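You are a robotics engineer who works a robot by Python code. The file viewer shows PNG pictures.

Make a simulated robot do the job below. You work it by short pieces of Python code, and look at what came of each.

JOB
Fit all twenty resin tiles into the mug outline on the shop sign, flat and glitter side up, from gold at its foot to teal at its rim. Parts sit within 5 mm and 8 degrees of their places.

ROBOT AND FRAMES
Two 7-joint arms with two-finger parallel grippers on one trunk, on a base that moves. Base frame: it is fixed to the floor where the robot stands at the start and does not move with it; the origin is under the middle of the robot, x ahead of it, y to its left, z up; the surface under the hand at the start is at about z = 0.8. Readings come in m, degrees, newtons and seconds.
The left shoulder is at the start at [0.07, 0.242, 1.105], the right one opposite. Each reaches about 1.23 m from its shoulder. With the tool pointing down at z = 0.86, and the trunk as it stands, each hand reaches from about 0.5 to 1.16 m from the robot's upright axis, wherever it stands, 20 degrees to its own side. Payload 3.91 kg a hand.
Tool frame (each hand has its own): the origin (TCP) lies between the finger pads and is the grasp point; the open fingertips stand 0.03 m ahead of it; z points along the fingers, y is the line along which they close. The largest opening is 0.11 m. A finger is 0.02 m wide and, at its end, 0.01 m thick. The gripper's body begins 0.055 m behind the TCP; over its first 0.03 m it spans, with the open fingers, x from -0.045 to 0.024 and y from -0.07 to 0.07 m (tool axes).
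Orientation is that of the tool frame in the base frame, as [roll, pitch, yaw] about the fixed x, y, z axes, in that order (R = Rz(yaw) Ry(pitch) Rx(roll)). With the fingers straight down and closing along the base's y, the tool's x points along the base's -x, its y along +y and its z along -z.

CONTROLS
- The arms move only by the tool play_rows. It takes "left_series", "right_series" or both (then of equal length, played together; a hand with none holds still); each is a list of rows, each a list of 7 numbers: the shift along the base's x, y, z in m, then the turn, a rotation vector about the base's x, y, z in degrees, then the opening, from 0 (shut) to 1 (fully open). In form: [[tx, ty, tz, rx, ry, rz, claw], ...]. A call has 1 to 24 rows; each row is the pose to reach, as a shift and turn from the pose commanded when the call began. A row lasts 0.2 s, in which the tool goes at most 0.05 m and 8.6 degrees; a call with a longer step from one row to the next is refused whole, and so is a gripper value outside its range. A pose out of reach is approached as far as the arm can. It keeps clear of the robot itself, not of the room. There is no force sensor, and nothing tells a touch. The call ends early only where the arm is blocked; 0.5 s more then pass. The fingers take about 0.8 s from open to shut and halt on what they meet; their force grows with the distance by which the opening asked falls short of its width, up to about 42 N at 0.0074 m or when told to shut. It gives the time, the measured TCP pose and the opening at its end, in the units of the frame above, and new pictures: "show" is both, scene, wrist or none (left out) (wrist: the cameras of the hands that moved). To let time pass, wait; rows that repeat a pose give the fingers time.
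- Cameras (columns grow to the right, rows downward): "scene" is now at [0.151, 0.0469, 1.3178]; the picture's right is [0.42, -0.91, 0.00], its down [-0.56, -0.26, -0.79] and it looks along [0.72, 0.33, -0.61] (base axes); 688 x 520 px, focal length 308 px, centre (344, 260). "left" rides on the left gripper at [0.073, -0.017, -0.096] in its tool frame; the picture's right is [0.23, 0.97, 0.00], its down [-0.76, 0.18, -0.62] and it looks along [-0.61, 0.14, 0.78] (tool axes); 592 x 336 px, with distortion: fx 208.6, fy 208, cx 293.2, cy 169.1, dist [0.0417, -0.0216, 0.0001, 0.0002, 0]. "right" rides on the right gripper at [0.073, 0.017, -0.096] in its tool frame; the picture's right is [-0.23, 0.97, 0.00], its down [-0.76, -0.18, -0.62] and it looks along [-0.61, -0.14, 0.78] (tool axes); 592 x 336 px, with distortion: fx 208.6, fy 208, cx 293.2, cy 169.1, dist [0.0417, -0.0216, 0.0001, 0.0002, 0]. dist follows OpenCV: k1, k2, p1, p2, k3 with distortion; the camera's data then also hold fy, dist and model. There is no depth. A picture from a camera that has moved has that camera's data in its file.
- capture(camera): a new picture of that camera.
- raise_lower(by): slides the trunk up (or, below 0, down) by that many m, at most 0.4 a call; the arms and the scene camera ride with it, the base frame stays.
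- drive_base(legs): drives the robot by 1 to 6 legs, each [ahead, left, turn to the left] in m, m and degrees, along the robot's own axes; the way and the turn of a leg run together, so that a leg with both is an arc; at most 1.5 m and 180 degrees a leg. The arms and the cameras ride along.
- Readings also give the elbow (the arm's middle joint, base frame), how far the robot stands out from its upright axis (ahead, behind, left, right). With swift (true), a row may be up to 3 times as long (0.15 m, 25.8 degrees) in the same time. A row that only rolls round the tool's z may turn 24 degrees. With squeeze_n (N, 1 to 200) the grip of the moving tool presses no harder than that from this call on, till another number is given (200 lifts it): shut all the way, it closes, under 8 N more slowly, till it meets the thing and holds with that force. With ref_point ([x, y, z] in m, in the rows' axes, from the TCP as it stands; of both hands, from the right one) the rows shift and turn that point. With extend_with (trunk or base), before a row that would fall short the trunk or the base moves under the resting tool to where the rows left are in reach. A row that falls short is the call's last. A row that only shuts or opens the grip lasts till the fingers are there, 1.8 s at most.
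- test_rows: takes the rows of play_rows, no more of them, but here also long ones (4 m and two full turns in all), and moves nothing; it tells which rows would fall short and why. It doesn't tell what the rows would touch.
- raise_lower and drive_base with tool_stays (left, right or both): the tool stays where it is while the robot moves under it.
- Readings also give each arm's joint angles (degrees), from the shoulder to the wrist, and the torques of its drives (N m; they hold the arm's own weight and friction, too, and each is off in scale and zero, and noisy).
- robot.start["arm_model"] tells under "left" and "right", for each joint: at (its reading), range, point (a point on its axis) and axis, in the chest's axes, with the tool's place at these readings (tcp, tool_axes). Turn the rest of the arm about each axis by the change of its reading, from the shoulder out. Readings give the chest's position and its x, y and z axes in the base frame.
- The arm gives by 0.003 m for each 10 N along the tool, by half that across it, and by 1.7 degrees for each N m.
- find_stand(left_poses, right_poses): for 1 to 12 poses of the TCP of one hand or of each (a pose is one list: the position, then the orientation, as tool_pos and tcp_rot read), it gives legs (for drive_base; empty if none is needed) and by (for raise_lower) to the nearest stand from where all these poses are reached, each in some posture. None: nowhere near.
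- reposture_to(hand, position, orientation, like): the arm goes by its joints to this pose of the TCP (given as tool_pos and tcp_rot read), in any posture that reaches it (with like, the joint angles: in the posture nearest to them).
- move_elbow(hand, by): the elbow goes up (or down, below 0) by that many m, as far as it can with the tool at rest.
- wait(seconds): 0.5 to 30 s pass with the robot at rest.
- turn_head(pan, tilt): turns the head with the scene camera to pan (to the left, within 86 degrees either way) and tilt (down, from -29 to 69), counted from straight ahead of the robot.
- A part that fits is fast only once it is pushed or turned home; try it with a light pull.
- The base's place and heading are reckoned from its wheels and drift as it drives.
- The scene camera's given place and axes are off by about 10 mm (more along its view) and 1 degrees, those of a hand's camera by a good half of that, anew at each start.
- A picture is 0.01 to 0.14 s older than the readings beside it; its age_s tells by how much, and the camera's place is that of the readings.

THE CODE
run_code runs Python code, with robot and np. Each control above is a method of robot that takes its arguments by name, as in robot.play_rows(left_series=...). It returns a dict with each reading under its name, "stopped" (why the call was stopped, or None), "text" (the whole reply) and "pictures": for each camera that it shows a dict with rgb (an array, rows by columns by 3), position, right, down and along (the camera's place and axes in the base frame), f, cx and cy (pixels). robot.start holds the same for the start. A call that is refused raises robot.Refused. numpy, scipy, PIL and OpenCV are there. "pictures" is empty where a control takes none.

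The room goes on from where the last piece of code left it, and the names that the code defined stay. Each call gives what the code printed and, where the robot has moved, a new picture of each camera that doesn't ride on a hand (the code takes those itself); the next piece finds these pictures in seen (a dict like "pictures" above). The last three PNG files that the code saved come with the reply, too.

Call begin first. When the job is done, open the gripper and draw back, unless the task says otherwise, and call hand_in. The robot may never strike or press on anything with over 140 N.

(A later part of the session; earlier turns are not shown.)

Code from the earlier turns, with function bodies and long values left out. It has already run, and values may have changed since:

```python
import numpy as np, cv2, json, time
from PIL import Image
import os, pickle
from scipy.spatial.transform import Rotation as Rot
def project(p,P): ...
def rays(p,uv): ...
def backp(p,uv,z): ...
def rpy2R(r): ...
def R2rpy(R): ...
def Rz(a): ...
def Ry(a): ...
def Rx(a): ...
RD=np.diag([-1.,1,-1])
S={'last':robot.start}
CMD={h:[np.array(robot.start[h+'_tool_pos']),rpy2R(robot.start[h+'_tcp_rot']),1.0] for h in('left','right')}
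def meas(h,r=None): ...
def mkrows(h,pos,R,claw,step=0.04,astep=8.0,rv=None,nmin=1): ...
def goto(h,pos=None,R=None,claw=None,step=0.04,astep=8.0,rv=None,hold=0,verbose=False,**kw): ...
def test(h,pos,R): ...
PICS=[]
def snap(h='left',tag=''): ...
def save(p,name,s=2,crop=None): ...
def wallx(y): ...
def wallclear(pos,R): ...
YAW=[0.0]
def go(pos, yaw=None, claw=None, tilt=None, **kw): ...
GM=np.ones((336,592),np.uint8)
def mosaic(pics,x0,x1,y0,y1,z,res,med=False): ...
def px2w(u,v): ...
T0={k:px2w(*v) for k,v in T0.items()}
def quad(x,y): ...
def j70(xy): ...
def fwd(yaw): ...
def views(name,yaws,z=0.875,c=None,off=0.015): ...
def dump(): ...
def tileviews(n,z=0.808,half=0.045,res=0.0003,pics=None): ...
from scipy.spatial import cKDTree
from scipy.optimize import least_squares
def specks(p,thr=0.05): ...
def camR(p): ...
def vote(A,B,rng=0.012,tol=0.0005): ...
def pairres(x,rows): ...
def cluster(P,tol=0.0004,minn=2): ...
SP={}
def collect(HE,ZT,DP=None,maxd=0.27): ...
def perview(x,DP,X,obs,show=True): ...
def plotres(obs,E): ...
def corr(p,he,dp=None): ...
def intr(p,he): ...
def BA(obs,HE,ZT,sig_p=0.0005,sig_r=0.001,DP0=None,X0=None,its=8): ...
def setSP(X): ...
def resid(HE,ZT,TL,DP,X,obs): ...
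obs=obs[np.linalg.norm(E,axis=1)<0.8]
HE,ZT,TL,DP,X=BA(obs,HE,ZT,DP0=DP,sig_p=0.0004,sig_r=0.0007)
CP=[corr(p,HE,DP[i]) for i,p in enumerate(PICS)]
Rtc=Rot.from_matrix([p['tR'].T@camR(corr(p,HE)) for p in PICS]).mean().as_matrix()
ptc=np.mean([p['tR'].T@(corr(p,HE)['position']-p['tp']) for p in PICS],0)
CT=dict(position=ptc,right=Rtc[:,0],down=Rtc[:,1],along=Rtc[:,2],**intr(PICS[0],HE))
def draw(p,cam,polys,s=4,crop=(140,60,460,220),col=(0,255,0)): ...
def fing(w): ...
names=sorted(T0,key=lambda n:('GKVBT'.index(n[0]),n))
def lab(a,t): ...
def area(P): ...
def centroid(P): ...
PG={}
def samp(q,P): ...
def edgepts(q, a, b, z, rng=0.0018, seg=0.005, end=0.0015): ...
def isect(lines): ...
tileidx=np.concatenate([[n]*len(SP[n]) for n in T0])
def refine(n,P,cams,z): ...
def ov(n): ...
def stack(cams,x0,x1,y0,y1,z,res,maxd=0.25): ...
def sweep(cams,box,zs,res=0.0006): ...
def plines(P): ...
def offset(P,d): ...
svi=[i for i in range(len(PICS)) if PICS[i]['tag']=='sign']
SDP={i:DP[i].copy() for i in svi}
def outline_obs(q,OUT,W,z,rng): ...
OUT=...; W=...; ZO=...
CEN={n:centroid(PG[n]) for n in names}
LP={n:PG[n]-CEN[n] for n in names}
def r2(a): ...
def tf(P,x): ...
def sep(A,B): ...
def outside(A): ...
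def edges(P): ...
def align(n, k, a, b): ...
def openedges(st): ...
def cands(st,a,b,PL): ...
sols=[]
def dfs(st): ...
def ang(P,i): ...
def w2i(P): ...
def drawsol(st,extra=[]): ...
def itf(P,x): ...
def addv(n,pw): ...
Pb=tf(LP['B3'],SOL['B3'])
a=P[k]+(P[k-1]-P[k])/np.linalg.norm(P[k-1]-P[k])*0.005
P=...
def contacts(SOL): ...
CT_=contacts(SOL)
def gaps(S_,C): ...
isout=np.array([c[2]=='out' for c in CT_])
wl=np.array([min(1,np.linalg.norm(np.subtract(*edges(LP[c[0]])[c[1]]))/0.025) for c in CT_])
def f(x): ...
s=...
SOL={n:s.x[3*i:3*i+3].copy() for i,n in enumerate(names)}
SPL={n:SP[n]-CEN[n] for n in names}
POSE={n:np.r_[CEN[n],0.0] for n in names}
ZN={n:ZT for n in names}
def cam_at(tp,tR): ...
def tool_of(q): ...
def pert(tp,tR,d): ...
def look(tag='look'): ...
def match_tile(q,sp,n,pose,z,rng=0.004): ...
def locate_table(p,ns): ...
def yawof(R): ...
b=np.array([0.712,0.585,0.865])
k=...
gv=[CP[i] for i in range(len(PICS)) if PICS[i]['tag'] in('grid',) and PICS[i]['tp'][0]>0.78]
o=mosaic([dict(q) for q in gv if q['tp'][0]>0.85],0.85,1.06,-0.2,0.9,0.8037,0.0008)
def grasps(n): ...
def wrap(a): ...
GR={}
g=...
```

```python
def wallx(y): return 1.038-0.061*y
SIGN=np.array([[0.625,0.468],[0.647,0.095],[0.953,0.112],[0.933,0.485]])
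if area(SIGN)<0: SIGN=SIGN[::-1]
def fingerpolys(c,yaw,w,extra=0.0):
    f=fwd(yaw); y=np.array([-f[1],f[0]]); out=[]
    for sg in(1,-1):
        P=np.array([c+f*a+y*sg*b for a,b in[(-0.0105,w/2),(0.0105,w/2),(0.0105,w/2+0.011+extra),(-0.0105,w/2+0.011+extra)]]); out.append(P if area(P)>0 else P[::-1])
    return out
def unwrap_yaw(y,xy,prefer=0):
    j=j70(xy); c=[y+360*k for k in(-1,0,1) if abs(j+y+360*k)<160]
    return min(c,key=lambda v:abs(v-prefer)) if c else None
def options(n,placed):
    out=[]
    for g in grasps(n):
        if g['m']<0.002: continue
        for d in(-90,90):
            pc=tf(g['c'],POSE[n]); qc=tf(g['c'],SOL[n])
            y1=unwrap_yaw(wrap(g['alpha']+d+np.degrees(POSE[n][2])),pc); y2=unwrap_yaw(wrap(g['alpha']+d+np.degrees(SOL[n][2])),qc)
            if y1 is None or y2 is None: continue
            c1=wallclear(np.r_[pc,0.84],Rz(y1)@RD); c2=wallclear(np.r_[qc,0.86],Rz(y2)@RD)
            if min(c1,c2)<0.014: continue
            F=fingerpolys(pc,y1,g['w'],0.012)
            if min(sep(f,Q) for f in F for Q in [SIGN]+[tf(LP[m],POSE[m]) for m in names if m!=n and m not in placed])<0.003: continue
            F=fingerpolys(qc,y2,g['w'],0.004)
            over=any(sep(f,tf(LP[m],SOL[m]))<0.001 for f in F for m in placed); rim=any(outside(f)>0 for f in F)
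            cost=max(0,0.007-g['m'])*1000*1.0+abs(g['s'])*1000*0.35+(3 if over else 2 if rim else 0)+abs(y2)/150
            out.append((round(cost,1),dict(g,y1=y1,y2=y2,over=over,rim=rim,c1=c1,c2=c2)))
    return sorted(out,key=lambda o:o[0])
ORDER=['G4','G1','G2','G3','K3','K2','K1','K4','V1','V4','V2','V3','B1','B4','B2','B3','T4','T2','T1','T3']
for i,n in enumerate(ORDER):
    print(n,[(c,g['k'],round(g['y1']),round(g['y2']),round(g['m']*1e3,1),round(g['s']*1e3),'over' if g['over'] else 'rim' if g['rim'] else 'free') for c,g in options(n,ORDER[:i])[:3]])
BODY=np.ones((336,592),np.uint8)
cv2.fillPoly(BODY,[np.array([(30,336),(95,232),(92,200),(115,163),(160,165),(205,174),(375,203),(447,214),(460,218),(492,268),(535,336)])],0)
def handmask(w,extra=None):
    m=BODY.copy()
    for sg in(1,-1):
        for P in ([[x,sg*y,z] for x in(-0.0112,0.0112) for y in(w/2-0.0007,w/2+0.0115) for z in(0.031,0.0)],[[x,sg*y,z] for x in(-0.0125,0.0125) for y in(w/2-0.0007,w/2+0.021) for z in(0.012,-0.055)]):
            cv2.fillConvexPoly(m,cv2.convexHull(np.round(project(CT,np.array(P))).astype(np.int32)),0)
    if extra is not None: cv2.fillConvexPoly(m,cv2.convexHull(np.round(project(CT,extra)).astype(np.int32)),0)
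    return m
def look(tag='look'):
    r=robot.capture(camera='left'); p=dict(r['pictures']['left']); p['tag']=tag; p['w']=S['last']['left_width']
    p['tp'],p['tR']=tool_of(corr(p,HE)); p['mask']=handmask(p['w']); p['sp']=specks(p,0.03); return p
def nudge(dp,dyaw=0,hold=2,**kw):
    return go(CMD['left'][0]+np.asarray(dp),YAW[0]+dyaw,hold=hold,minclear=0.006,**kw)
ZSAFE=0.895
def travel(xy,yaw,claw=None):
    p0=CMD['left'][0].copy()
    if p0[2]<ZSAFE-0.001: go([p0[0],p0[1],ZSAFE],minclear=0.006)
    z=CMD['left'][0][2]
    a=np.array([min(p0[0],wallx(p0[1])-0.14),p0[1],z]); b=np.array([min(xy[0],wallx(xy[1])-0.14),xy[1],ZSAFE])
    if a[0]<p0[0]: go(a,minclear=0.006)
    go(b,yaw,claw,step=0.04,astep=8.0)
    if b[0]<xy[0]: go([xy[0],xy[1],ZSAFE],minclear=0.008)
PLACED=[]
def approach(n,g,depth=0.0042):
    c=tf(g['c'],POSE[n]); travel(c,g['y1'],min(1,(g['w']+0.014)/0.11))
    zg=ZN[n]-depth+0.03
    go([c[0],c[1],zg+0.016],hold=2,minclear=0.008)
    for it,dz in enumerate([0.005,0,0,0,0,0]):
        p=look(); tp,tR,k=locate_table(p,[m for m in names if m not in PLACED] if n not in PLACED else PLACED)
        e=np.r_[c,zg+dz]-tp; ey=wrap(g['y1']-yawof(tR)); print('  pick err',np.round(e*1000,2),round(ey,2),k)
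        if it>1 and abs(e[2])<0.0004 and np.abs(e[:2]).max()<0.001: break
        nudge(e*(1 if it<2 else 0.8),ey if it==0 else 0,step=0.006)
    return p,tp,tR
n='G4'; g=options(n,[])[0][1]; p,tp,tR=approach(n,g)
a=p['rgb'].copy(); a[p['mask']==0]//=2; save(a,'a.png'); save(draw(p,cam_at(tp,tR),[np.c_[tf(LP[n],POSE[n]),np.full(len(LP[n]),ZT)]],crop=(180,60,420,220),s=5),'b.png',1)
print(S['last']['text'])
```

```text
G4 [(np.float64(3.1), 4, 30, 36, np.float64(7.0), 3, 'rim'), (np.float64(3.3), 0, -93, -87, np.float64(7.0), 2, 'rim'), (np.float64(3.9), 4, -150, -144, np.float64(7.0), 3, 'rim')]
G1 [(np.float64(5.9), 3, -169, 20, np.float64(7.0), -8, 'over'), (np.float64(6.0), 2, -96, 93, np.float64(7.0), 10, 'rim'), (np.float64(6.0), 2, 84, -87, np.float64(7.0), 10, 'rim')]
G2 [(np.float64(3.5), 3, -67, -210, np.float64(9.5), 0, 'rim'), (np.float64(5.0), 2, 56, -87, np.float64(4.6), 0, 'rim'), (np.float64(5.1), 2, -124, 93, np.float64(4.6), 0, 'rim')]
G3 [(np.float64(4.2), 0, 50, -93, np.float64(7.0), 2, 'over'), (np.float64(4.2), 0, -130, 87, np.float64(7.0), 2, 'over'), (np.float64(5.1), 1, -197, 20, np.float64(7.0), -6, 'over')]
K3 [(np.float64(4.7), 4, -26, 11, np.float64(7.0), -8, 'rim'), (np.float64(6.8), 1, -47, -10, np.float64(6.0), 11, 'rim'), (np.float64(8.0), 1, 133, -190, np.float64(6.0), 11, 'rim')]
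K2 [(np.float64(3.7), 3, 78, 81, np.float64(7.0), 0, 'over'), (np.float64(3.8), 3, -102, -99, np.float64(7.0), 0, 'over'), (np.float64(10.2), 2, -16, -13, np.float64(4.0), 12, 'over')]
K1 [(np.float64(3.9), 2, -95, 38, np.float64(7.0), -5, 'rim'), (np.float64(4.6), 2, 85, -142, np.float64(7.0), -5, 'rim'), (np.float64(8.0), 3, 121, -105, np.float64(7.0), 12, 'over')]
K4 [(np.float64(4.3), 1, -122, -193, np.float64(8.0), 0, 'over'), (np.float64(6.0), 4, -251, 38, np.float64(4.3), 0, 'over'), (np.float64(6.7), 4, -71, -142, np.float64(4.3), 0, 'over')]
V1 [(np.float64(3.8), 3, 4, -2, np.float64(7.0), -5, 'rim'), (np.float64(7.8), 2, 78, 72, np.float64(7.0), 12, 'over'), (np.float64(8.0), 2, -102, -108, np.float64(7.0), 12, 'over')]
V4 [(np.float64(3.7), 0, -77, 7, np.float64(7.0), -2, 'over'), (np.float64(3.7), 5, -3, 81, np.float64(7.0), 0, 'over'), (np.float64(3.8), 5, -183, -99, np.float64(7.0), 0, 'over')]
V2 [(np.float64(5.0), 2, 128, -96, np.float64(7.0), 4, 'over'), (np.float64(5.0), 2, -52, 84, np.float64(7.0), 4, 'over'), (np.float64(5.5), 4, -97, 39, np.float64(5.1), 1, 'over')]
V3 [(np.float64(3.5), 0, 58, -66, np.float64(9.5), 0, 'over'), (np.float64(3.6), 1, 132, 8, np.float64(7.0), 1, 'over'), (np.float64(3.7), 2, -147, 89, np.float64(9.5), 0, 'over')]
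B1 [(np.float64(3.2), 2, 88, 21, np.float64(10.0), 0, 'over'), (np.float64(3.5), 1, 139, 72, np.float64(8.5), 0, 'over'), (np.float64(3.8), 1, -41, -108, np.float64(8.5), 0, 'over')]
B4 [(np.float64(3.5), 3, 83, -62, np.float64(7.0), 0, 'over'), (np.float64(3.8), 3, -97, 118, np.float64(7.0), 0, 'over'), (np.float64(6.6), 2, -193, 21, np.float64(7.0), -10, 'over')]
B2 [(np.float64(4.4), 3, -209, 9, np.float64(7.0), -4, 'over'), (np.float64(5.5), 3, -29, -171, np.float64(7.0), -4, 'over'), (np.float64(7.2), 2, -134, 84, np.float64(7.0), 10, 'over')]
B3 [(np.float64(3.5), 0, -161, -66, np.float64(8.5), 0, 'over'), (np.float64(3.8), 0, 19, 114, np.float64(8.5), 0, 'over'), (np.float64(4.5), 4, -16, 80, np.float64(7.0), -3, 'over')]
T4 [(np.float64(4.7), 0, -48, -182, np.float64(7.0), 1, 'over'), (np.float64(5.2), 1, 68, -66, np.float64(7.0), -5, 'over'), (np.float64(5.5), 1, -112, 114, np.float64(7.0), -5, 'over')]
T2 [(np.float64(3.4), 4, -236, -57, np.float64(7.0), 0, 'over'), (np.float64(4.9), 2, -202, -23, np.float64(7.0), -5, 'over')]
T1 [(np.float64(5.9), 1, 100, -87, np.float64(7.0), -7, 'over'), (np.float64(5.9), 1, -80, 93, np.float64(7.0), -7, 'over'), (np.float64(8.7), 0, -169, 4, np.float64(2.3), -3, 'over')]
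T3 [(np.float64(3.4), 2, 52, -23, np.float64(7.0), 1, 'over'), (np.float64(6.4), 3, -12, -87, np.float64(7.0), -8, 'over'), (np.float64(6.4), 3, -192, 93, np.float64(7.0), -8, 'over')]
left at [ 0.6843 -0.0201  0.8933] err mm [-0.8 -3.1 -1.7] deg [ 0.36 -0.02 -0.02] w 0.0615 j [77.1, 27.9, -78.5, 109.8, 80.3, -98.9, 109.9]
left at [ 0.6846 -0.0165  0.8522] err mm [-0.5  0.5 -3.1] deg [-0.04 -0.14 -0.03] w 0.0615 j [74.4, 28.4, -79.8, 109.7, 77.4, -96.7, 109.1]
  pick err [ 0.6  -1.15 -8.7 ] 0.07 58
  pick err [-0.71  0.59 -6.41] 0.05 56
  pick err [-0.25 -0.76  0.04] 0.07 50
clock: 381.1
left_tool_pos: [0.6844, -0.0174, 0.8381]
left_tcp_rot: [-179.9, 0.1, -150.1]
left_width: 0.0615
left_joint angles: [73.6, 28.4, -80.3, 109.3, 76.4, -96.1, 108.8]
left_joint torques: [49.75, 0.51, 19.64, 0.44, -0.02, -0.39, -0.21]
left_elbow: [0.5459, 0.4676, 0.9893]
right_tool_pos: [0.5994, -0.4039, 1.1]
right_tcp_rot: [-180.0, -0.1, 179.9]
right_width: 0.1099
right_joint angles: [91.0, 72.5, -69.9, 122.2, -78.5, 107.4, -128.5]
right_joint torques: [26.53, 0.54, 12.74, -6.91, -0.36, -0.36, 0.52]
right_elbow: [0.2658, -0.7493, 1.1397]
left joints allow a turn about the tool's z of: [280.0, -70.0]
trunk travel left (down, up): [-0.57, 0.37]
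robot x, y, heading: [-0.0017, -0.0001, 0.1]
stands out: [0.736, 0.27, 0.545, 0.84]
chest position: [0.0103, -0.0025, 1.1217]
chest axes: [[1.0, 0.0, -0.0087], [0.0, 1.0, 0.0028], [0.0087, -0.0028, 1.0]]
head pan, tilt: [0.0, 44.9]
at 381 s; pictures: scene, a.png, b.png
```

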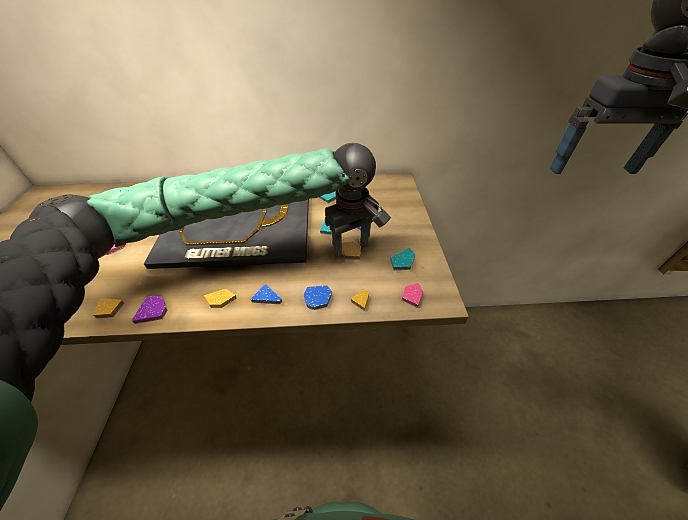

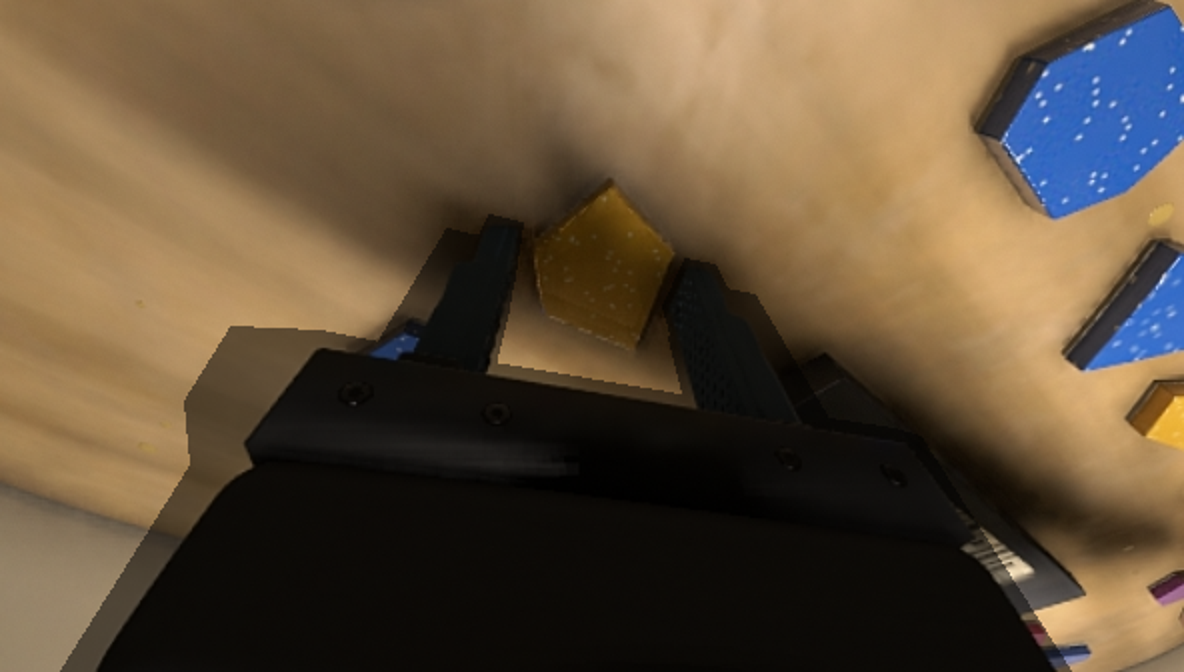

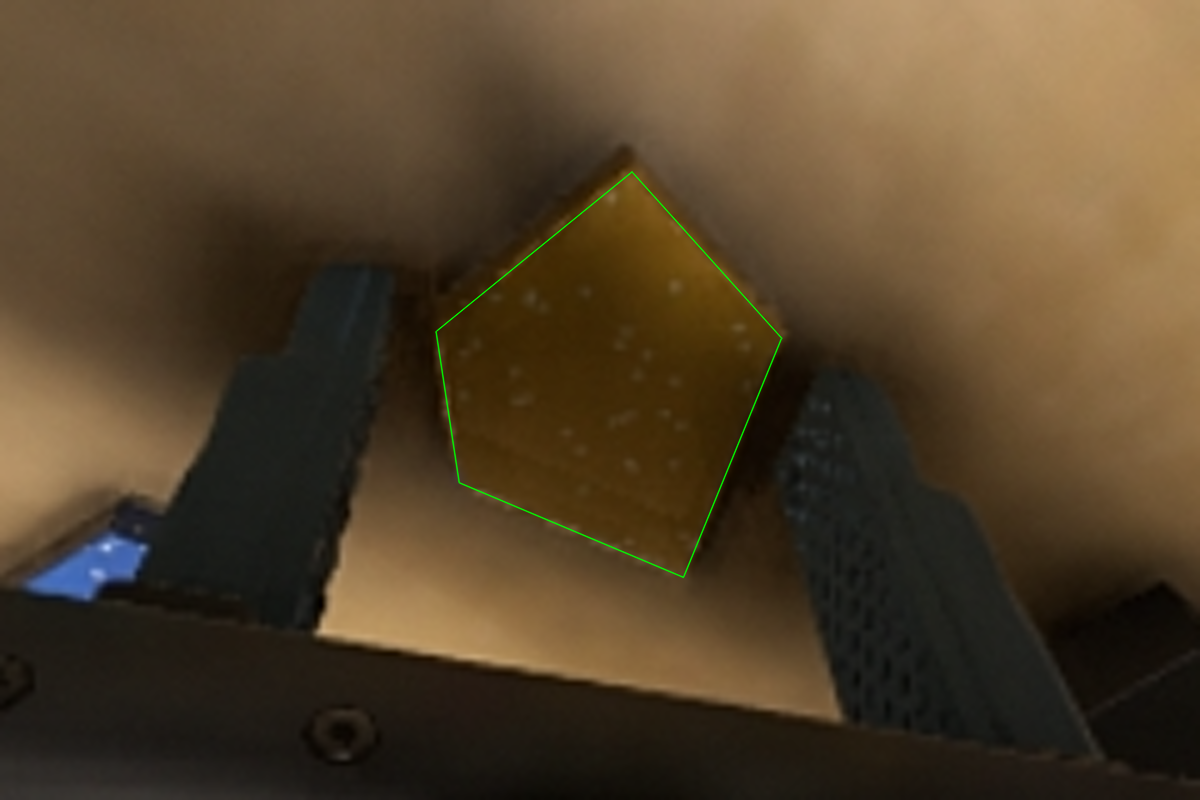

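```python
def fit_tile(q,sp,n,R0,t0,angs=np.arange(-12,12.1,1.0),rng=0.007,sig=(0.03,0.002)):
    # tile frame (z up, origin on the glitter plane at the centroid) in the frame of camera q; R0,t0: guess
    d=rays(q,sp); nz=R0[:,2]; t=((t0-q['position'])@nz)/(d@nz); w=((q['position']+t[:,None]*d-t0)@R0)[:,:2]
    k=np.nonzero((np.linalg.norm(w,axis=1)<0.048)&(t>0))[0]; best=(0,)
    if len(k)<5: return None
    for a in sorted(angs,key=abs):
        dd,c=vote(w[k],SPL[n]@r2(np.radians(a)).T,rng,0.0006)
        if c>best[0]: best=(c,a,dd)
    if best[0]<6: return None
    R1=R0@Rz(best[1]); t1=t0+R0@np.r_[best[2],0]; L=np.c_[SPL[n],np.zeros(len(SPL[n]))]; x=np.zeros(6); tr=cKDTree(sp[k])
    def P_(x): return R1@Rot.from_rotvec(x[:3]).as_matrix(),t1+R1@x[3:]
    for thr in(1.2,0.8,0.7):
        R,t=P_(x); dd,j=tr.query(project(q,L@R.T+t)); a=np.nonzero(dd<thr)[0]; U=sp[k[j[a]]]
        def f(x):
            R,t=P_(x); return np.r_[((project(q,L[a]@R.T+t)-U)/0.15).ravel(),x[:2]/sig[0],x[5]/sig[1]]
        s=least_squares(f,x,loss='soft_l1',x_scale=np.r_[[0.02]*3,[0.001]*3]); x=s.x
    R,t=P_(x); return dict(R=R,t=t,k=len(a),rms=np.std(s.fun[:-3])*0.15,a=a,U=U)
def tilt_of(R): return np.degrees(np.arccos(min(1,abs(R[2,2]))))
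H={}
def inhand(p,n,show=True,**kw):
    r=fit_tile(CT,p['sp'],n,H['R'],H['t'],**kw)
    if r is None: print('  no in-hand fit'); return None
    if show: print('  in hand: shift',np.round((r['t']-H['t'])*1000,2),'turn',np.round(Rot.from_matrix(H['R'].T@r['R']).as_rotvec(degrees=True),2),'t',np.round(r['t']*1000,1),'tilt %.1f k %d/%d rms %.2f'%(tilt_of(r['R']),r['k'],len(SPL[n]),r['rms']))
    return r
def tile3(n,R,t,dz=0): return np.c_[LP[n],np.full(len(LP[n]),dz)]@R.T+t
def grip(n,g,tp,tR,sq=15):
    H['R']=tR.T@Rz(np.degrees(POSE[n][2])); H['t']=tR.T@(np.r_[POSE[n][:2],ZN[n]]-tp); H['n']=n; H['g']=g
    r=go(CMD['left'][0],claw=0.0,hold=5,squeeze_n=sq,minclear=0.006); print('  width',r['left_width'],'want',round(g['w'],4))
    p=look(); f=inhand(p,n)
    if f: H['R'],H['t']=f['R'],f['t']
    return p
p=grip(n,g,tp,tR); save(draw(p,CT,[tile3(n,H['R'],H['t'])],crop=(180,60,420,220),s=5),'a.png',1)
r=nudge([0,0,0.02],step=0.005); print(r['left_width'])
p=look(); f=inhand(p,n); save(draw(p,CT,[tile3(n,H['R'],H['t'])],crop=(180,60,420,220),s=5),'b.png',1)
```

```text
width 0.0477 want 0.0481
  in hand: shift [0.04 0.59 0.84] turn [ 0.43 -0.55 -0.06] t [-1.9  2.7 26.6] tilt 0.6 k 21/23 rms 0.16
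0.0477
  in hand: shift [-0.08  0.04  0.24] turn [-0.23  0.19  0.01] t [-1.9  2.8 26.8] tilt 0.3 k 19/23 rms 0.12
at 385 s; pictures: scene, a.png, b.png
```

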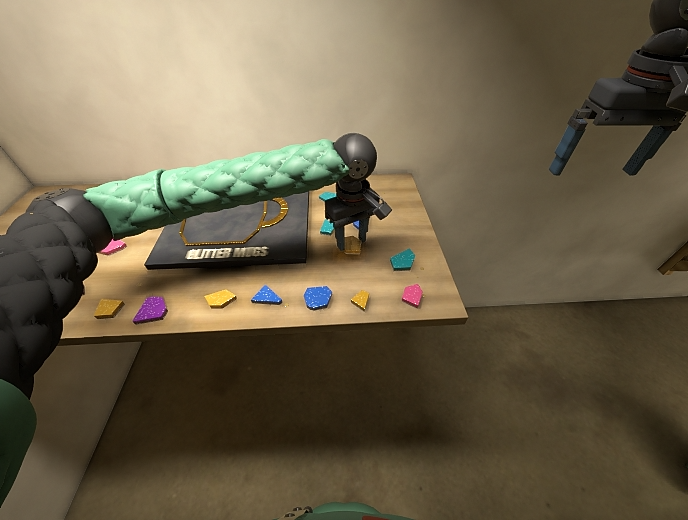

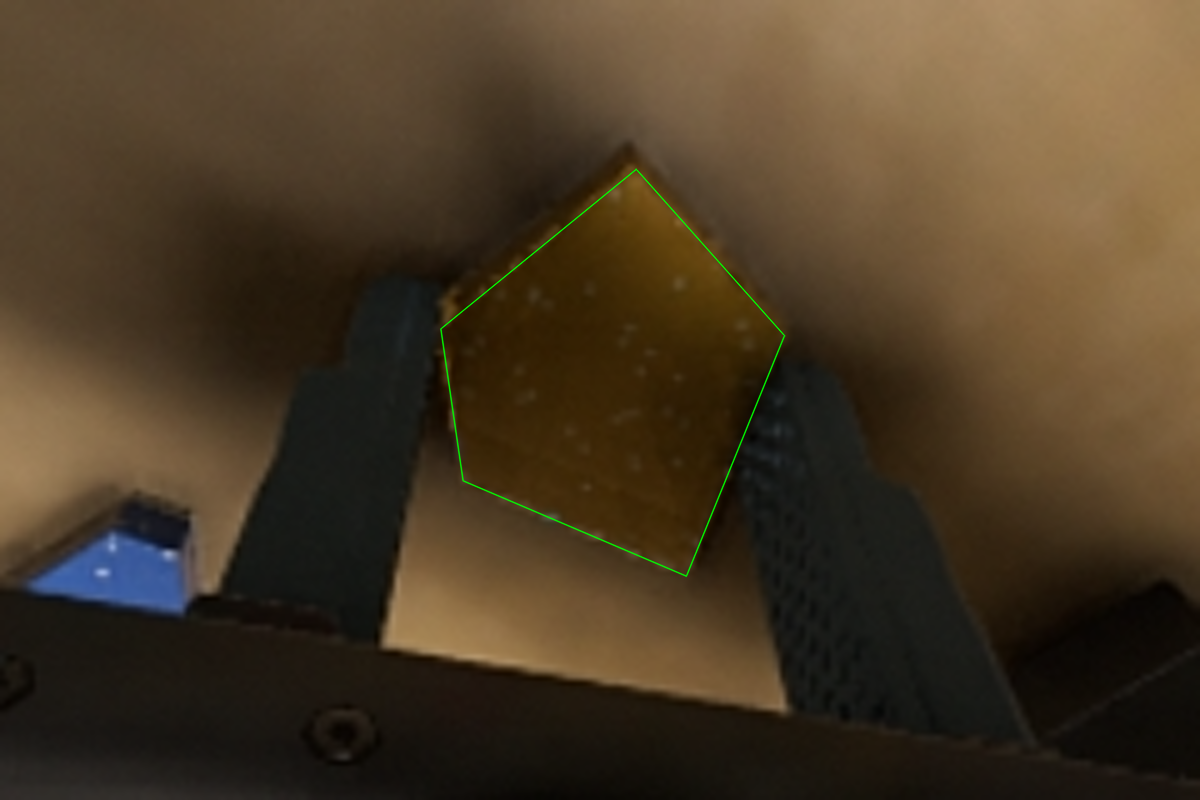

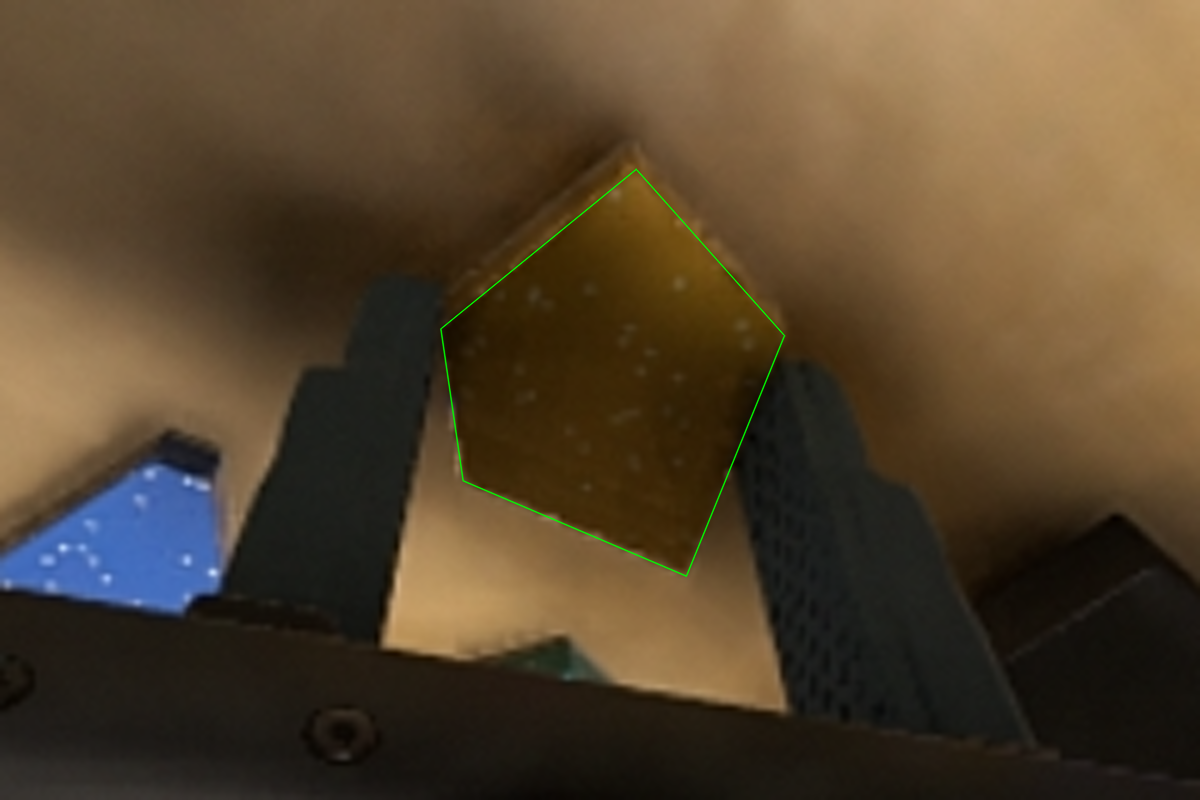

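```python
H['R'],H['t']=f['R'],f['t']
ZS=0.8300; THK=0.0093
nO,cO=plines(OUT)
def outline_pts(p,tp,tR,rng):
    q=cam_at(tp,tR); q['rgb']=p['rgb']; q['mask']=p['mask']
    if 'f32' not in p: p['f32']=p['rgb'].astype(np.float32)
    q['f32']=p['f32']
    o=outline_obs(q,OUT,W,ZO,rng)
    if len(o) and PLACED:
        Q=backp(q,o[:,2:],ZO)[:,:2]; keep=np.ones(len(o),bool)
        for m in PLACED:
            nn,cc=plines(tf(LP[m],POSE[m])); keep&=~(((Q@nn.T-cc).max(1)<0.008)&(o[:,1]==0))
        o=o[keep]
    return o
def out_res(q,o):
    if not len(o): return np.zeros(0)
    Q=backp(q,o[:,2:],ZO)[:,:2]; k=o[:,0].astype(int); return ((Q*nO[k]).sum(1)-cO[k]-W*o[:,1])/0.0002
def tile_pts(p,tp,tR,ns,rng=0.003):
    q=cam_at(tp,tR); out={}
    w=backp(q,p['sp'],ZS)[:,:2]
    if not ns: return out
    # a common shift first, then tile by tile
    A=np.vstack([tf(SPL[m],POSE[m]) for m in ns]); tr=cKDTree(w); nb=tr.query_ball_point(A,rng)
    D=np.array([A[i]-w[j] for i,l in enumerate(nb) for j in l]).reshape(-1,2)
    if len(D)<6: return out
    t=cKDTree(D); c=np.array([len(x) for x in t.query_ball_point(D,0.0005)]); d0=D[t.query_ball_point(D[c.argmax()],0.0005)].mean(0)
    for m in ns:
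        Wd=tf(SPL[m],POSE[m]); k=np.nonzero(np.linalg.norm(w+d0-POSE[m][:2],axis=1)<0.045)[0]
        if len(k)<5: continue
        d,cn=vote(Wd,w[k]+d0,0.0012,0.0005)
        if cn<6: continue
        dd,j=cKDTree(w[k]+d0+d).query(Wd); a=np.nonzero(dd<0.0006)[0]; out[m]=(a,p['sp'][k[j[a]]])
    return out
def locate_sign(p,skip=(),show=False):
    d=np.zeros(6); ns=[m for m in PLACED if m not in skip]
    for it,rng in enumerate((0.003,0.002,0.002)):
        tp,tR=pert(p['tp'],p['tR'],d); o=outline_pts(p,tp,tR,rng); T=tile_pts(p,tp,tR,ns)
        P=np.vstack([np.zeros((0,3))]+[np.c_[tf(SPL[m],POSE[m])[a],np.full(len(a),ZS)] for m,(a,U) in T.items()]); U=np.vstack([np.zeros((0,2))]+[U for a,U in T.values()])
        def f(d):
            q=cam_at(*pert(p['tp'],p['tR'],d)); return np.r_[out_res(q,o),((project(q,P)-U)/0.25).ravel(),d[:3]/0.0006,d[3:]/0.0007]
        s=least_squares(f,d,loss='soft_l1',x_scale=0.001); d=s.x
    sd=np.sqrt(np.diag(np.linalg.inv(s.jac.T@s.jac)))
    p['o']=o;p['T']=T;p['d']=d
    if show: print('  loc: d',np.round(d[3:]*1000,2),np.round(np.degrees(d[:3]),2),'sd',np.round(sd[3:]*1000,2),'edge pts',len(o),'specks',len(P),'med res %.2f'%np.median(abs(s.fun)))
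    return pert(p['tp'],p['tR'],d)
def held_world(tp,tR):
    R=tR@H['R']; t=tp+tR@H['t']; return np.r_[t[:2],np.arctan2(R[1,0],R[0,0])],t[2],R
def look_held():
    p=look(); n=H['n']; f=inhand(p,n,show=False,angs=[0,-2,2],rng=0.002)
    if f is not None:
        dt=np.linalg.norm(f['t']-H['t']); p['f']=p['f']; p['fit']=f
    else: p['fit']=None; print('  no in-hand fit')
    hull=np.vstack([tile3(n,H['R'],H['t'],dz)+o_ for dz in(0,-THK) for o_ in np.array([[1,1,0],[1,-1,0],[-1,1,0],[-1,-1,0]])*0.0015])
    p['mask']=handmask(p['w'],hull); p['sp_all']=p['sp']; u=np.round(p['sp']).astype(int); p['sp']=p['sp'][p['mask'][u[:,1],u[:,0]]>0]
    return p
def showloc(p,tp,tR,name,extra=[],s=3,crop=(80,0,520,230)):
    q=cam_at(tp,tR); b=dict(p); b['rgb']=(255*(p['rgb']/255.)**0.75).astype(np.uint8)
    a=draw(b,q,[np.c_[OUT,np.full(8,ZO)]]+[np.c_[tf(LP[m],POSE[m]),np.full(len(LP[m]),ZS)] for m in PLACED]+extra,s=s,crop=crop)
    for u in p.get('o',np.zeros((0,4)))[:,2:]: cv2.circle(a,tuple(int(v) for v in (u-crop[:2]+0.5)*s),2,(255,0,0),-1)
    save(a,name,1)
TGT={n:SOL[n].copy() for n in names}
def hover_pose(n):
    th=np.degrees(TGT[n][2]); Rw=RD@H['R']; y=th-np.degrees(np.arctan2(Rw[1,0],Rw[0,0])); y=H['g']['y2']+wrap(y-H['g']['y2'])
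    return TGT[n][:2]-(Rz(y)@RD@H['t'])[:2],y
xy,y=hover_pose(n); travel(xy,y); go([xy[0],xy[1],ZS+THK+0.008+H['t'][2]],hold=3)
p=look_held(); inhand(dict(p,sp=p['sp_all']),n); tp,tR=locate_sign(p,show=True); x,z,R=held_world(tp,tR); print(np.round((TGT[n][:2]-x[:2])*1000,2),wrap(np.degrees(TGT[n][2]-x[2])),z)
showloc(p,tp,tR,'a.png',[tile3(n,tR@H['R'],tp+tR@H['t'])])
```

```text
left at [0.7197 0.3691 0.8712] err mm [-0.4  0.8 -2.9] deg [0.3  0.1  0.04] w 0.0477 j [72.2, 62.4, -74.2, 110.1, 82.0, -92.6, 82.8]
  in hand: shift [ 0.12 -0.06 -0.28] turn [-0.03 -0.    0.03] t [-1.8  2.7 26.6] tilt 0.3 k 21/23 rms 0.13
  loc: d [ 1.83 -0.15 -0.02] [-0. -0.  0.] sd [0.12 0.4  0.59] edge pts 6 specks 0 med res 0.06
[-1.05 -0.96] -0.07489581714656879 0.8447903405003684
at 390 s; pictures: scene, a.png
```

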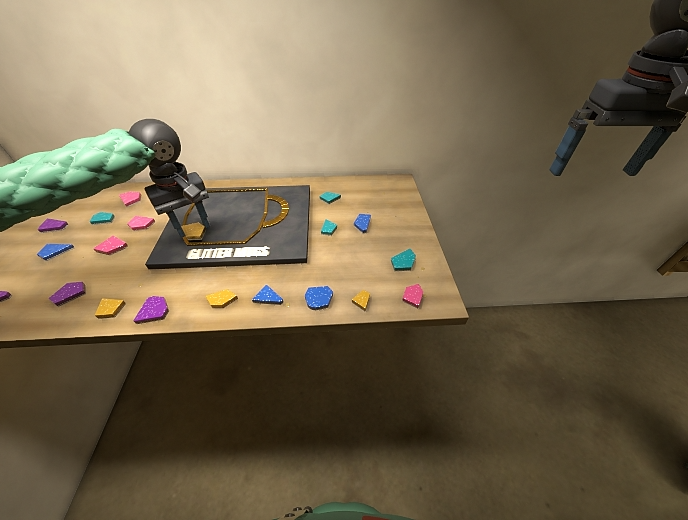

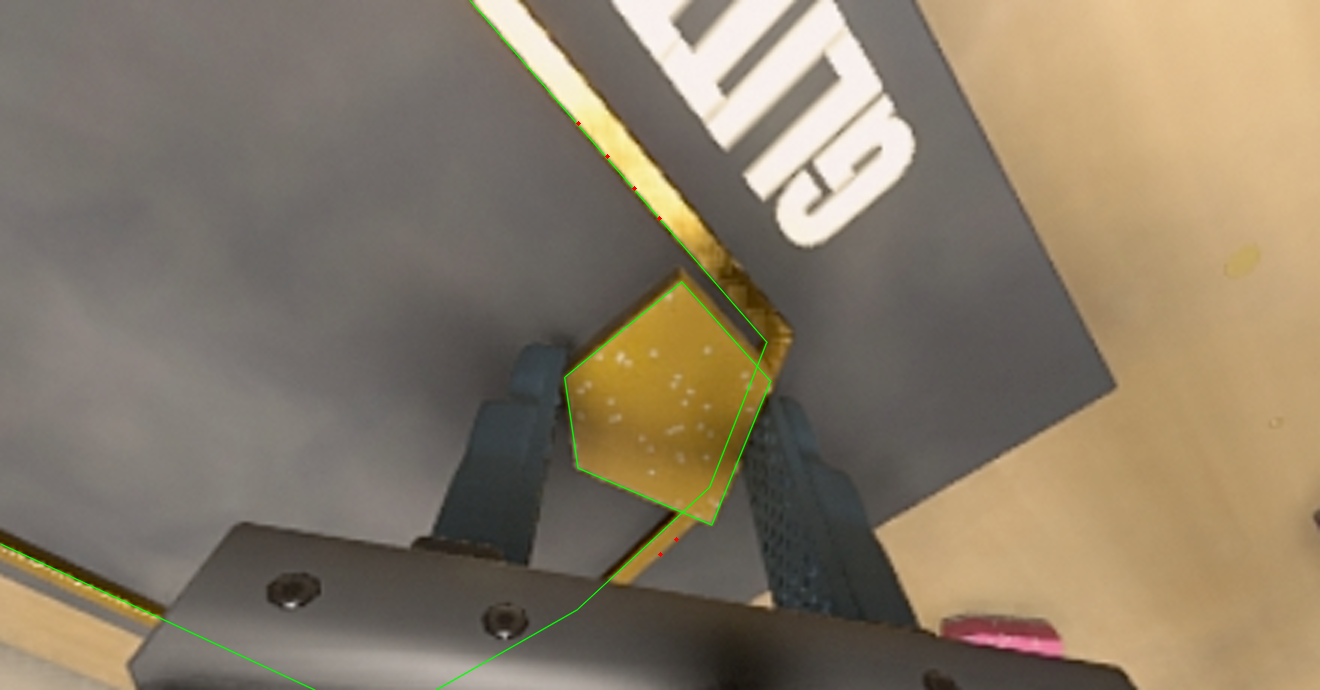

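```python
ZB=0.8212
svc=[corr(PICS[i],HE,SDP[i]) for i in svi]
tv=[q for q in svc if q['position'][0]<0.76]
zs=np.arange(0.819,0.8235,0.0005)
for box in [(0.645,0.68,0.31,0.36),(0.65,0.685,0.22,0.27)]: print(sweep(tv,box,zs,0.0004))
st=stack(tv,0.63,0.70,0.17,0.39,ZB,0.0002,0.22); TX=np.nan_to_num(np.nanmedian(st,0)); print(np.isfinite(st[...,0]).sum(0).min(),np.isfinite(st[...,0]).sum(0).max())
gI=cv2.GaussianBlur(TX.mean(2).astype(np.float32),(0,0),1.0)
thr=(np.percentile(gI,20)+np.percentile(gI,92))/2
cs,_=cv2.findContours((gI>thr).astype(np.uint8),cv2.RETR_LIST,cv2.CHAIN_APPROX_NONE)
FE=[]; a=TX.clip(0,255).astype(np.uint8).copy()
for c in cs:
    c=c[:,0].astype(float)
    if len(c)<60: continue
    for i in range(0,len(c),16):
        seg=c[np.arange(i-8,i+9)%len(c)]; m=seg.mean(0); u,s_,vt=np.linalg.svd(seg-m)
        if s_[1]/np.sqrt(17)>0.5: continue
        P=np.array([0.70-m[1]*0.0002,0.39-m[0]*0.0002]); t=-vt[0][::-1]
        if P[0]>0.688-0.057*(P[1]-0.29)-0.002: continue
        FE.append([*P,ZB,t[1],-t[0],0,0.0013]); cv2.circle(a,tuple(int(v) for v in m),2,(255,0,0),-1)
FE=np.array(FE); print(len(FE)); save(a,'a.png',1.2)
def fe_measure(q,FE,rng):
    # returns index, pixel of the edge point
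    nr=np.c_[FE[:,3:5],np.zeros(len(FE))]; t=np.c_[-FE[:,4],FE[:,3],np.zeros(len(FE))]; d=FE[:,:3]-q['position']; D=np.linalg.norm(d,axis=1)
    vis=np.nonzero((D<0.26)&(d@q['along']>0.55*D)&((FE[:,5]==0)|((d*nr).sum(1)>0.003)))[0]
    if not len(vis): return np.zeros(0,int),np.zeros((0,2))
    o=np.linspace(-rng,rng,25); s=np.linspace(-1,1,5)
    P=FE[vis,None,None,:3]+o[None,:,None,None]*nr[vis,None,None]+(s[None,None,:,None]*FE[vis,6,None,None,None])*t[vis,None,None]
    I,ok=samp(q,P); pr=I.mean((2,3)); ok=ok.all((1,2)); idx=[];pts=[]
    for i in np.nonzero(ok)[0]:
        f=pr[i]; lo,hi=f.min(),f.max()
        if hi-lo<25: continue
        gq=np.abs(np.diff(f)); j=gq.argmax()
        if j<3 or j>20: continue
        f=(f-lo)/(hi-lo)-0.5; c=np.nonzero(f[:-1]*f[1:]<0)[0]
        if len(c)!=1: continue
        j=c[0]; idx.append(vis[i]); pts.append(FE[vis[i],:3]+nr[vis[i]]*(o[j]+(o[1]-o[0])*f[j]/(f[j]-f[j+1])))
    return np.array(idx,int),project(q,np.array(pts).reshape(-1,3))
def fe_res(q,idx,U):
    if not len(idx): return np.zeros(0)
    d=rays(q,U); Q=q['position']+d*((FE[idx,2]-q['position'][2])/d[:,2])[:,None]; return ((Q[:,:2]-FE[idx,:2])*FE[idx,3:5]).sum(1)
# border of the sign
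SG=np.array([[0.628,0.462],[0.648,0.099],[0.951,0.113],[0.931,0.478]]); SG=SG if area(SG)>0 else SG[::-1]
for rng in (0.008,0.003,0.002):
    L=[]
    for a_,b_ in edges(SG):
        t=(b_-a_)/np.linalg.norm(b_-a_); F=np.array([[*(a_+t*s_),ZB-0.0003,t[1],-t[0],1,0.003] for s_ in np.arange(0.012,np.linalg.norm(b_-a_)-0.01,0.008)]); Q=[]
        for q in svc:
            i_,U=fe_measure(q,F,rng); Q.append(backp(q,U,ZB-0.0003)[:,:2])
        Q=np.vstack(Q); k=np.ones(len(Q),bool)
        for it in range(4):
            m=Q[k].mean(0); nv=np.linalg.svd(Q[k]-m)[2][1]; nv*=np.sign(nv@[t[1],-t[0]]); e=(Q-m)@nv; k=abs(e)<3*1.5*np.median(abs(e))
        L.append((nv,nv@m)); print(len(Q),np.std(e[k])*1000,end='; ')
    SG=isect(L); print()
print(SG)
FB=[]
for a_,b_ in edges(SG):
    t=(b_-a_)/np.linalg.norm(b_-a_); FB+=[[*(a_+t*s_),ZB-0.0003,t[1],-t[0],1,0.003] for s_ in np.arange(0.012,np.linalg.norm(b_-a_)-0.01,0.010)]
# settle the lettering points on the measured edges
acc=[[] for _ in FE]
for q in tv:
    i_,U=fe_measure(q,FE,0.0015)
    for i,e in zip(i_,fe_res(q,i_,U)): acc[i].append(e)
k=np.array([len(e)>=3 and np.std(e)<0.0003 for e in acc]); 
for i in np.nonzero(k)[0]: FE[i,:2]+=FE[i,3:5]*np.median(acc[i])
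print(k.sum(),np.median([np.std(e) for e in acc if len(e)>=3])); FE=np.vstack([FE[k],FB]); SIGN=SG
```

```text
(array([0.666, 0.736, 0.802, 0.856, 0.892, 0.905, 0.893, 0.859, 0.806,
       0.741], dtype=float32), 4)
(array([1., 1., 1., 1., 1., 1., 1., 1., 1., 1.], dtype=float32), 1)
0 7
284
162 0.24522993420728587; 32 0.353769962167467; 219 0.2106643592101523; 182 0.26925870429171866; 
180 0.22788237679551562; 65 0.37886207331620325; 226 0.1974933271538465; 197 0.23742151006553253; 
182 0.2231286846388476; 65 0.37662785241069763; 227 0.19522665162927516; 197 0.23638158295063116; 
[[0.62656183 0.45928858]
 [0.64820049 0.0909412 ]
 [0.95630892 0.1091705 ]
 [0.93509805 0.47739285]]
138 0.0002600824911037463
at 390 s; pictures: a.png
```

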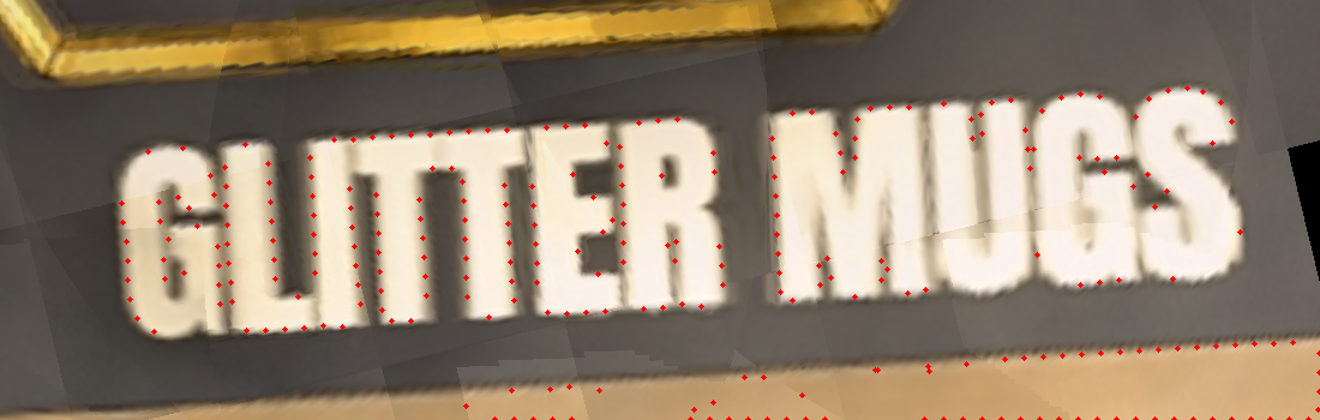

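```python
nS,cS=plines(SG); FE=FE[(FE[:,5]==1)|((FE[:,:2]@nS.T-cS).max(1)<-0.005)]
FT=FE[FE[:,5]==0].copy(); ZBD=ZB-0.0003; ZB=0.8215
def mkFE():
    FT[:,2]=ZB; FB=[]; ks=[]
    for k,(a_,b_) in enumerate(edges(SG)):
        t=(b_-a_)/np.linalg.norm(b_-a_)
        for s_ in np.arange(0.012,np.linalg.norm(b_-a_)-0.01,0.010): FB.append([*(a_+t*s_),ZBD,t[1],-t[0],1,0.003]); ks.append(k)
    return np.vstack([FT,FB]),np.r_[np.full(len(FT),-1),ks]
VW=[]
for i in range(len(PICS)):
    if PICS[i]['tag']=='sign' or (PICS[i]['tag'] in('grid','G2','B2','V4','G1','K2','K3','T3','G4','T4') and abs(PICS[i]['tp'][1]-0.29)<0.31):
        p_=dict(PICS[i]); p_['tp'],p_['tR']=tool_of(corr(PICS[i],HE)); p_['mask']=GM; p_['f32']=p_['rgb'].astype(np.float32)
        t2,R2=tool_of(corr(PICS[i],HE,SDP.get(i,DP[i]))); p_['d']=np.r_[Rot.from_matrix(R2@p_['tR'].T).as_rotvec(),t2-p_['tp']]
        k=obs[:,0]==i; p_['P']=np.c_[X[obs[k,1].astype(int)],np.full(k.sum(),ZT)]; p_['U']=obs[k,2:]; VW.append(p_)
def qof(p,d): 
    q=cam_at(*pert(p['tp'],p['tR'],d)); q['f32']=p['f32']; q['mask']=p['mask']; return q
t0=time.time()
for it in range(2):
    FE,FK=mkFE()
    for v in VW:
        q=qof(v,v['d']); v['o']=outline_obs(q,OUT,W,ZO,0.002); v['fi'],v['fU']=fe_measure(q,FE,0.0016)
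    nt=len(FT); G=16+8+4
    def rv_(v,d,x):
        P=x[:16].reshape(8,2); n_,c_=plines(P); nb,cb=plines(x[16:24].reshape(4,2)); w,zo,zb,zd=x[24:28]; q=cam_at(*pert(v['tp'],v['tR'],d))
        o=v['o']; k=o[:,0].astype(int); r1=((backp(q,o[:,2:],zo)[:,:2]*n_[k]).sum(1)-c_[k]-w*o[:,1])/0.0002
        i=v['fi']; tx=FK[i]<0
        r2_=(((backp(q,v['fU'][tx],zb)[:,:2]-FT[i[tx],:2])*FT[i[tx],3:5]).sum(1)-x[G+i[tx]])/0.0004
        k=FK[i[~tx]]; r3=((backp(q,v['fU'][~tx],zd)[:,:2]*nb[k]).sum(1)-cb[k])/0.0003
        return np.r_[r1,r2_,r3,((project(q,v['P'])-v['U'])/0.4).ravel(),d[:3]/0.0006,d[3:]/0.00057]
    x=np.r_[OUT.ravel(),SG.ravel(),W,ZO,ZB,ZBD,np.zeros(nt)]; N=len(x)
    for gn in range(4):
        Hh=np.zeros((N+6*len(VW),)*2); b=np.zeros(len(Hh)); al=[]
        for j,v in enumerate(VW):
            r0=rv_(v,v['d'],x); J=np.zeros((len(r0),N+6)); h=1e-7
            for k in range(G):
                y=x.copy(); y[k]+=h; J[:,k]=(rv_(v,v['d'],y)-r0)/h
            ii=v['fi'][FK[v['fi']]<0]; J[len(v['o'])+np.arange(len(ii)),G+ii]=-1/0.0004
            for k in range(6):
                d=v['d'].copy(); d[k]+=h; J[:,N+k]=(rv_(v,d,x)-r0)/h
            w=1/np.sqrt(1+r0**2); ix=np.r_[np.arange(N),N+6*j+np.arange(6)]; Hh[np.ix_(ix,ix)]+=J.T@(J*w[:,None]); b[ix]-=J.T@(w*r0); al.append(r0)
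        Hh[np.arange(N),np.arange(N)]+=1/0.003**2; dx=np.linalg.solve(Hh,b); x=x+dx[:N]
        for j,v in enumerate(VW): v['d']=v['d']+dx[N+6*j:N+6*j+6]
    print(np.round((x[:16].reshape(8,2)-OUT)*1000,2).tolist(),x[24:28],np.median(abs(np.concatenate(al))),time.time()-t0)
    OUT=x[:16].reshape(8,2); SG=x[16:24].reshape(4,2); W,ZO,ZB,ZBD=x[24:28]; FT[:,:2]+=FT[:,3:5]*x[G:,None]
FE,FK=mkFE(); nO,cO=plines(OUT); SIGN=SG
print(np.linalg.norm(np.roll(OUT,-1,0)-OUT,axis=1)*1000,np.linalg.norm(np.roll(SG,-1,0)-SG,axis=1)*1000,area(OUT))
def f(x):
    S_={n:x[3*i:3*i+3] for i,n in enumerate(names)}
    return ((gaps(S_,CT_)-np.where(isout,x[-1],x[-2])[:,None])*wl[:,None]).ravel()*1e4
s=least_squares(f,np.r_[np.concatenate([SOL[m] for m in names]),0.0016,0.001],loss='soft_l1',x_scale=np.r_[[0.001,0.001,0.03]*20,0.001,0.001])
SOL={m:s.x[3*i:3*i+3].copy() for i,m in enumerate(names)}; TGT={m:SOL[m].copy() for m in names}; print(s.x[-2:],np.std(s.fun)/10)
```

```text
[[0.07, -0.0], [0.12, -0.03], [0.27, 0.07], [0.29, 0.09], [0.3, 0.15], [0.03, 0.17], [-0.15, 0.1], [-0.2, 0.0]] [0.00616643 0.82711796 0.82156999 0.82019124] 0.22218947673406444 15.405878067016602
[[-0.05, -0.01], [-0.05, -0.03], [0.01, -0.0], [0.0, -0.02], [0.06, -0.04], [0.25, -0.02], [-0.02, 0.01], [-0.02, -0.01]] [0.00615948 0.82714987 0.82160088 0.82017299] 0.22228192492466547 31.807360649108887
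[ 70.77690278  48.1837598  132.73918081  47.94630338  71.29043499
 110.78328622 184.98146463 111.08018688] [369.85569922 309.55186593 369.4791735  309.65904145] 0.04167325889351288
[0.00152426 0.00135985] 0.12356944451523859
at 390 s; pictures: none, as the robot has not moved
```

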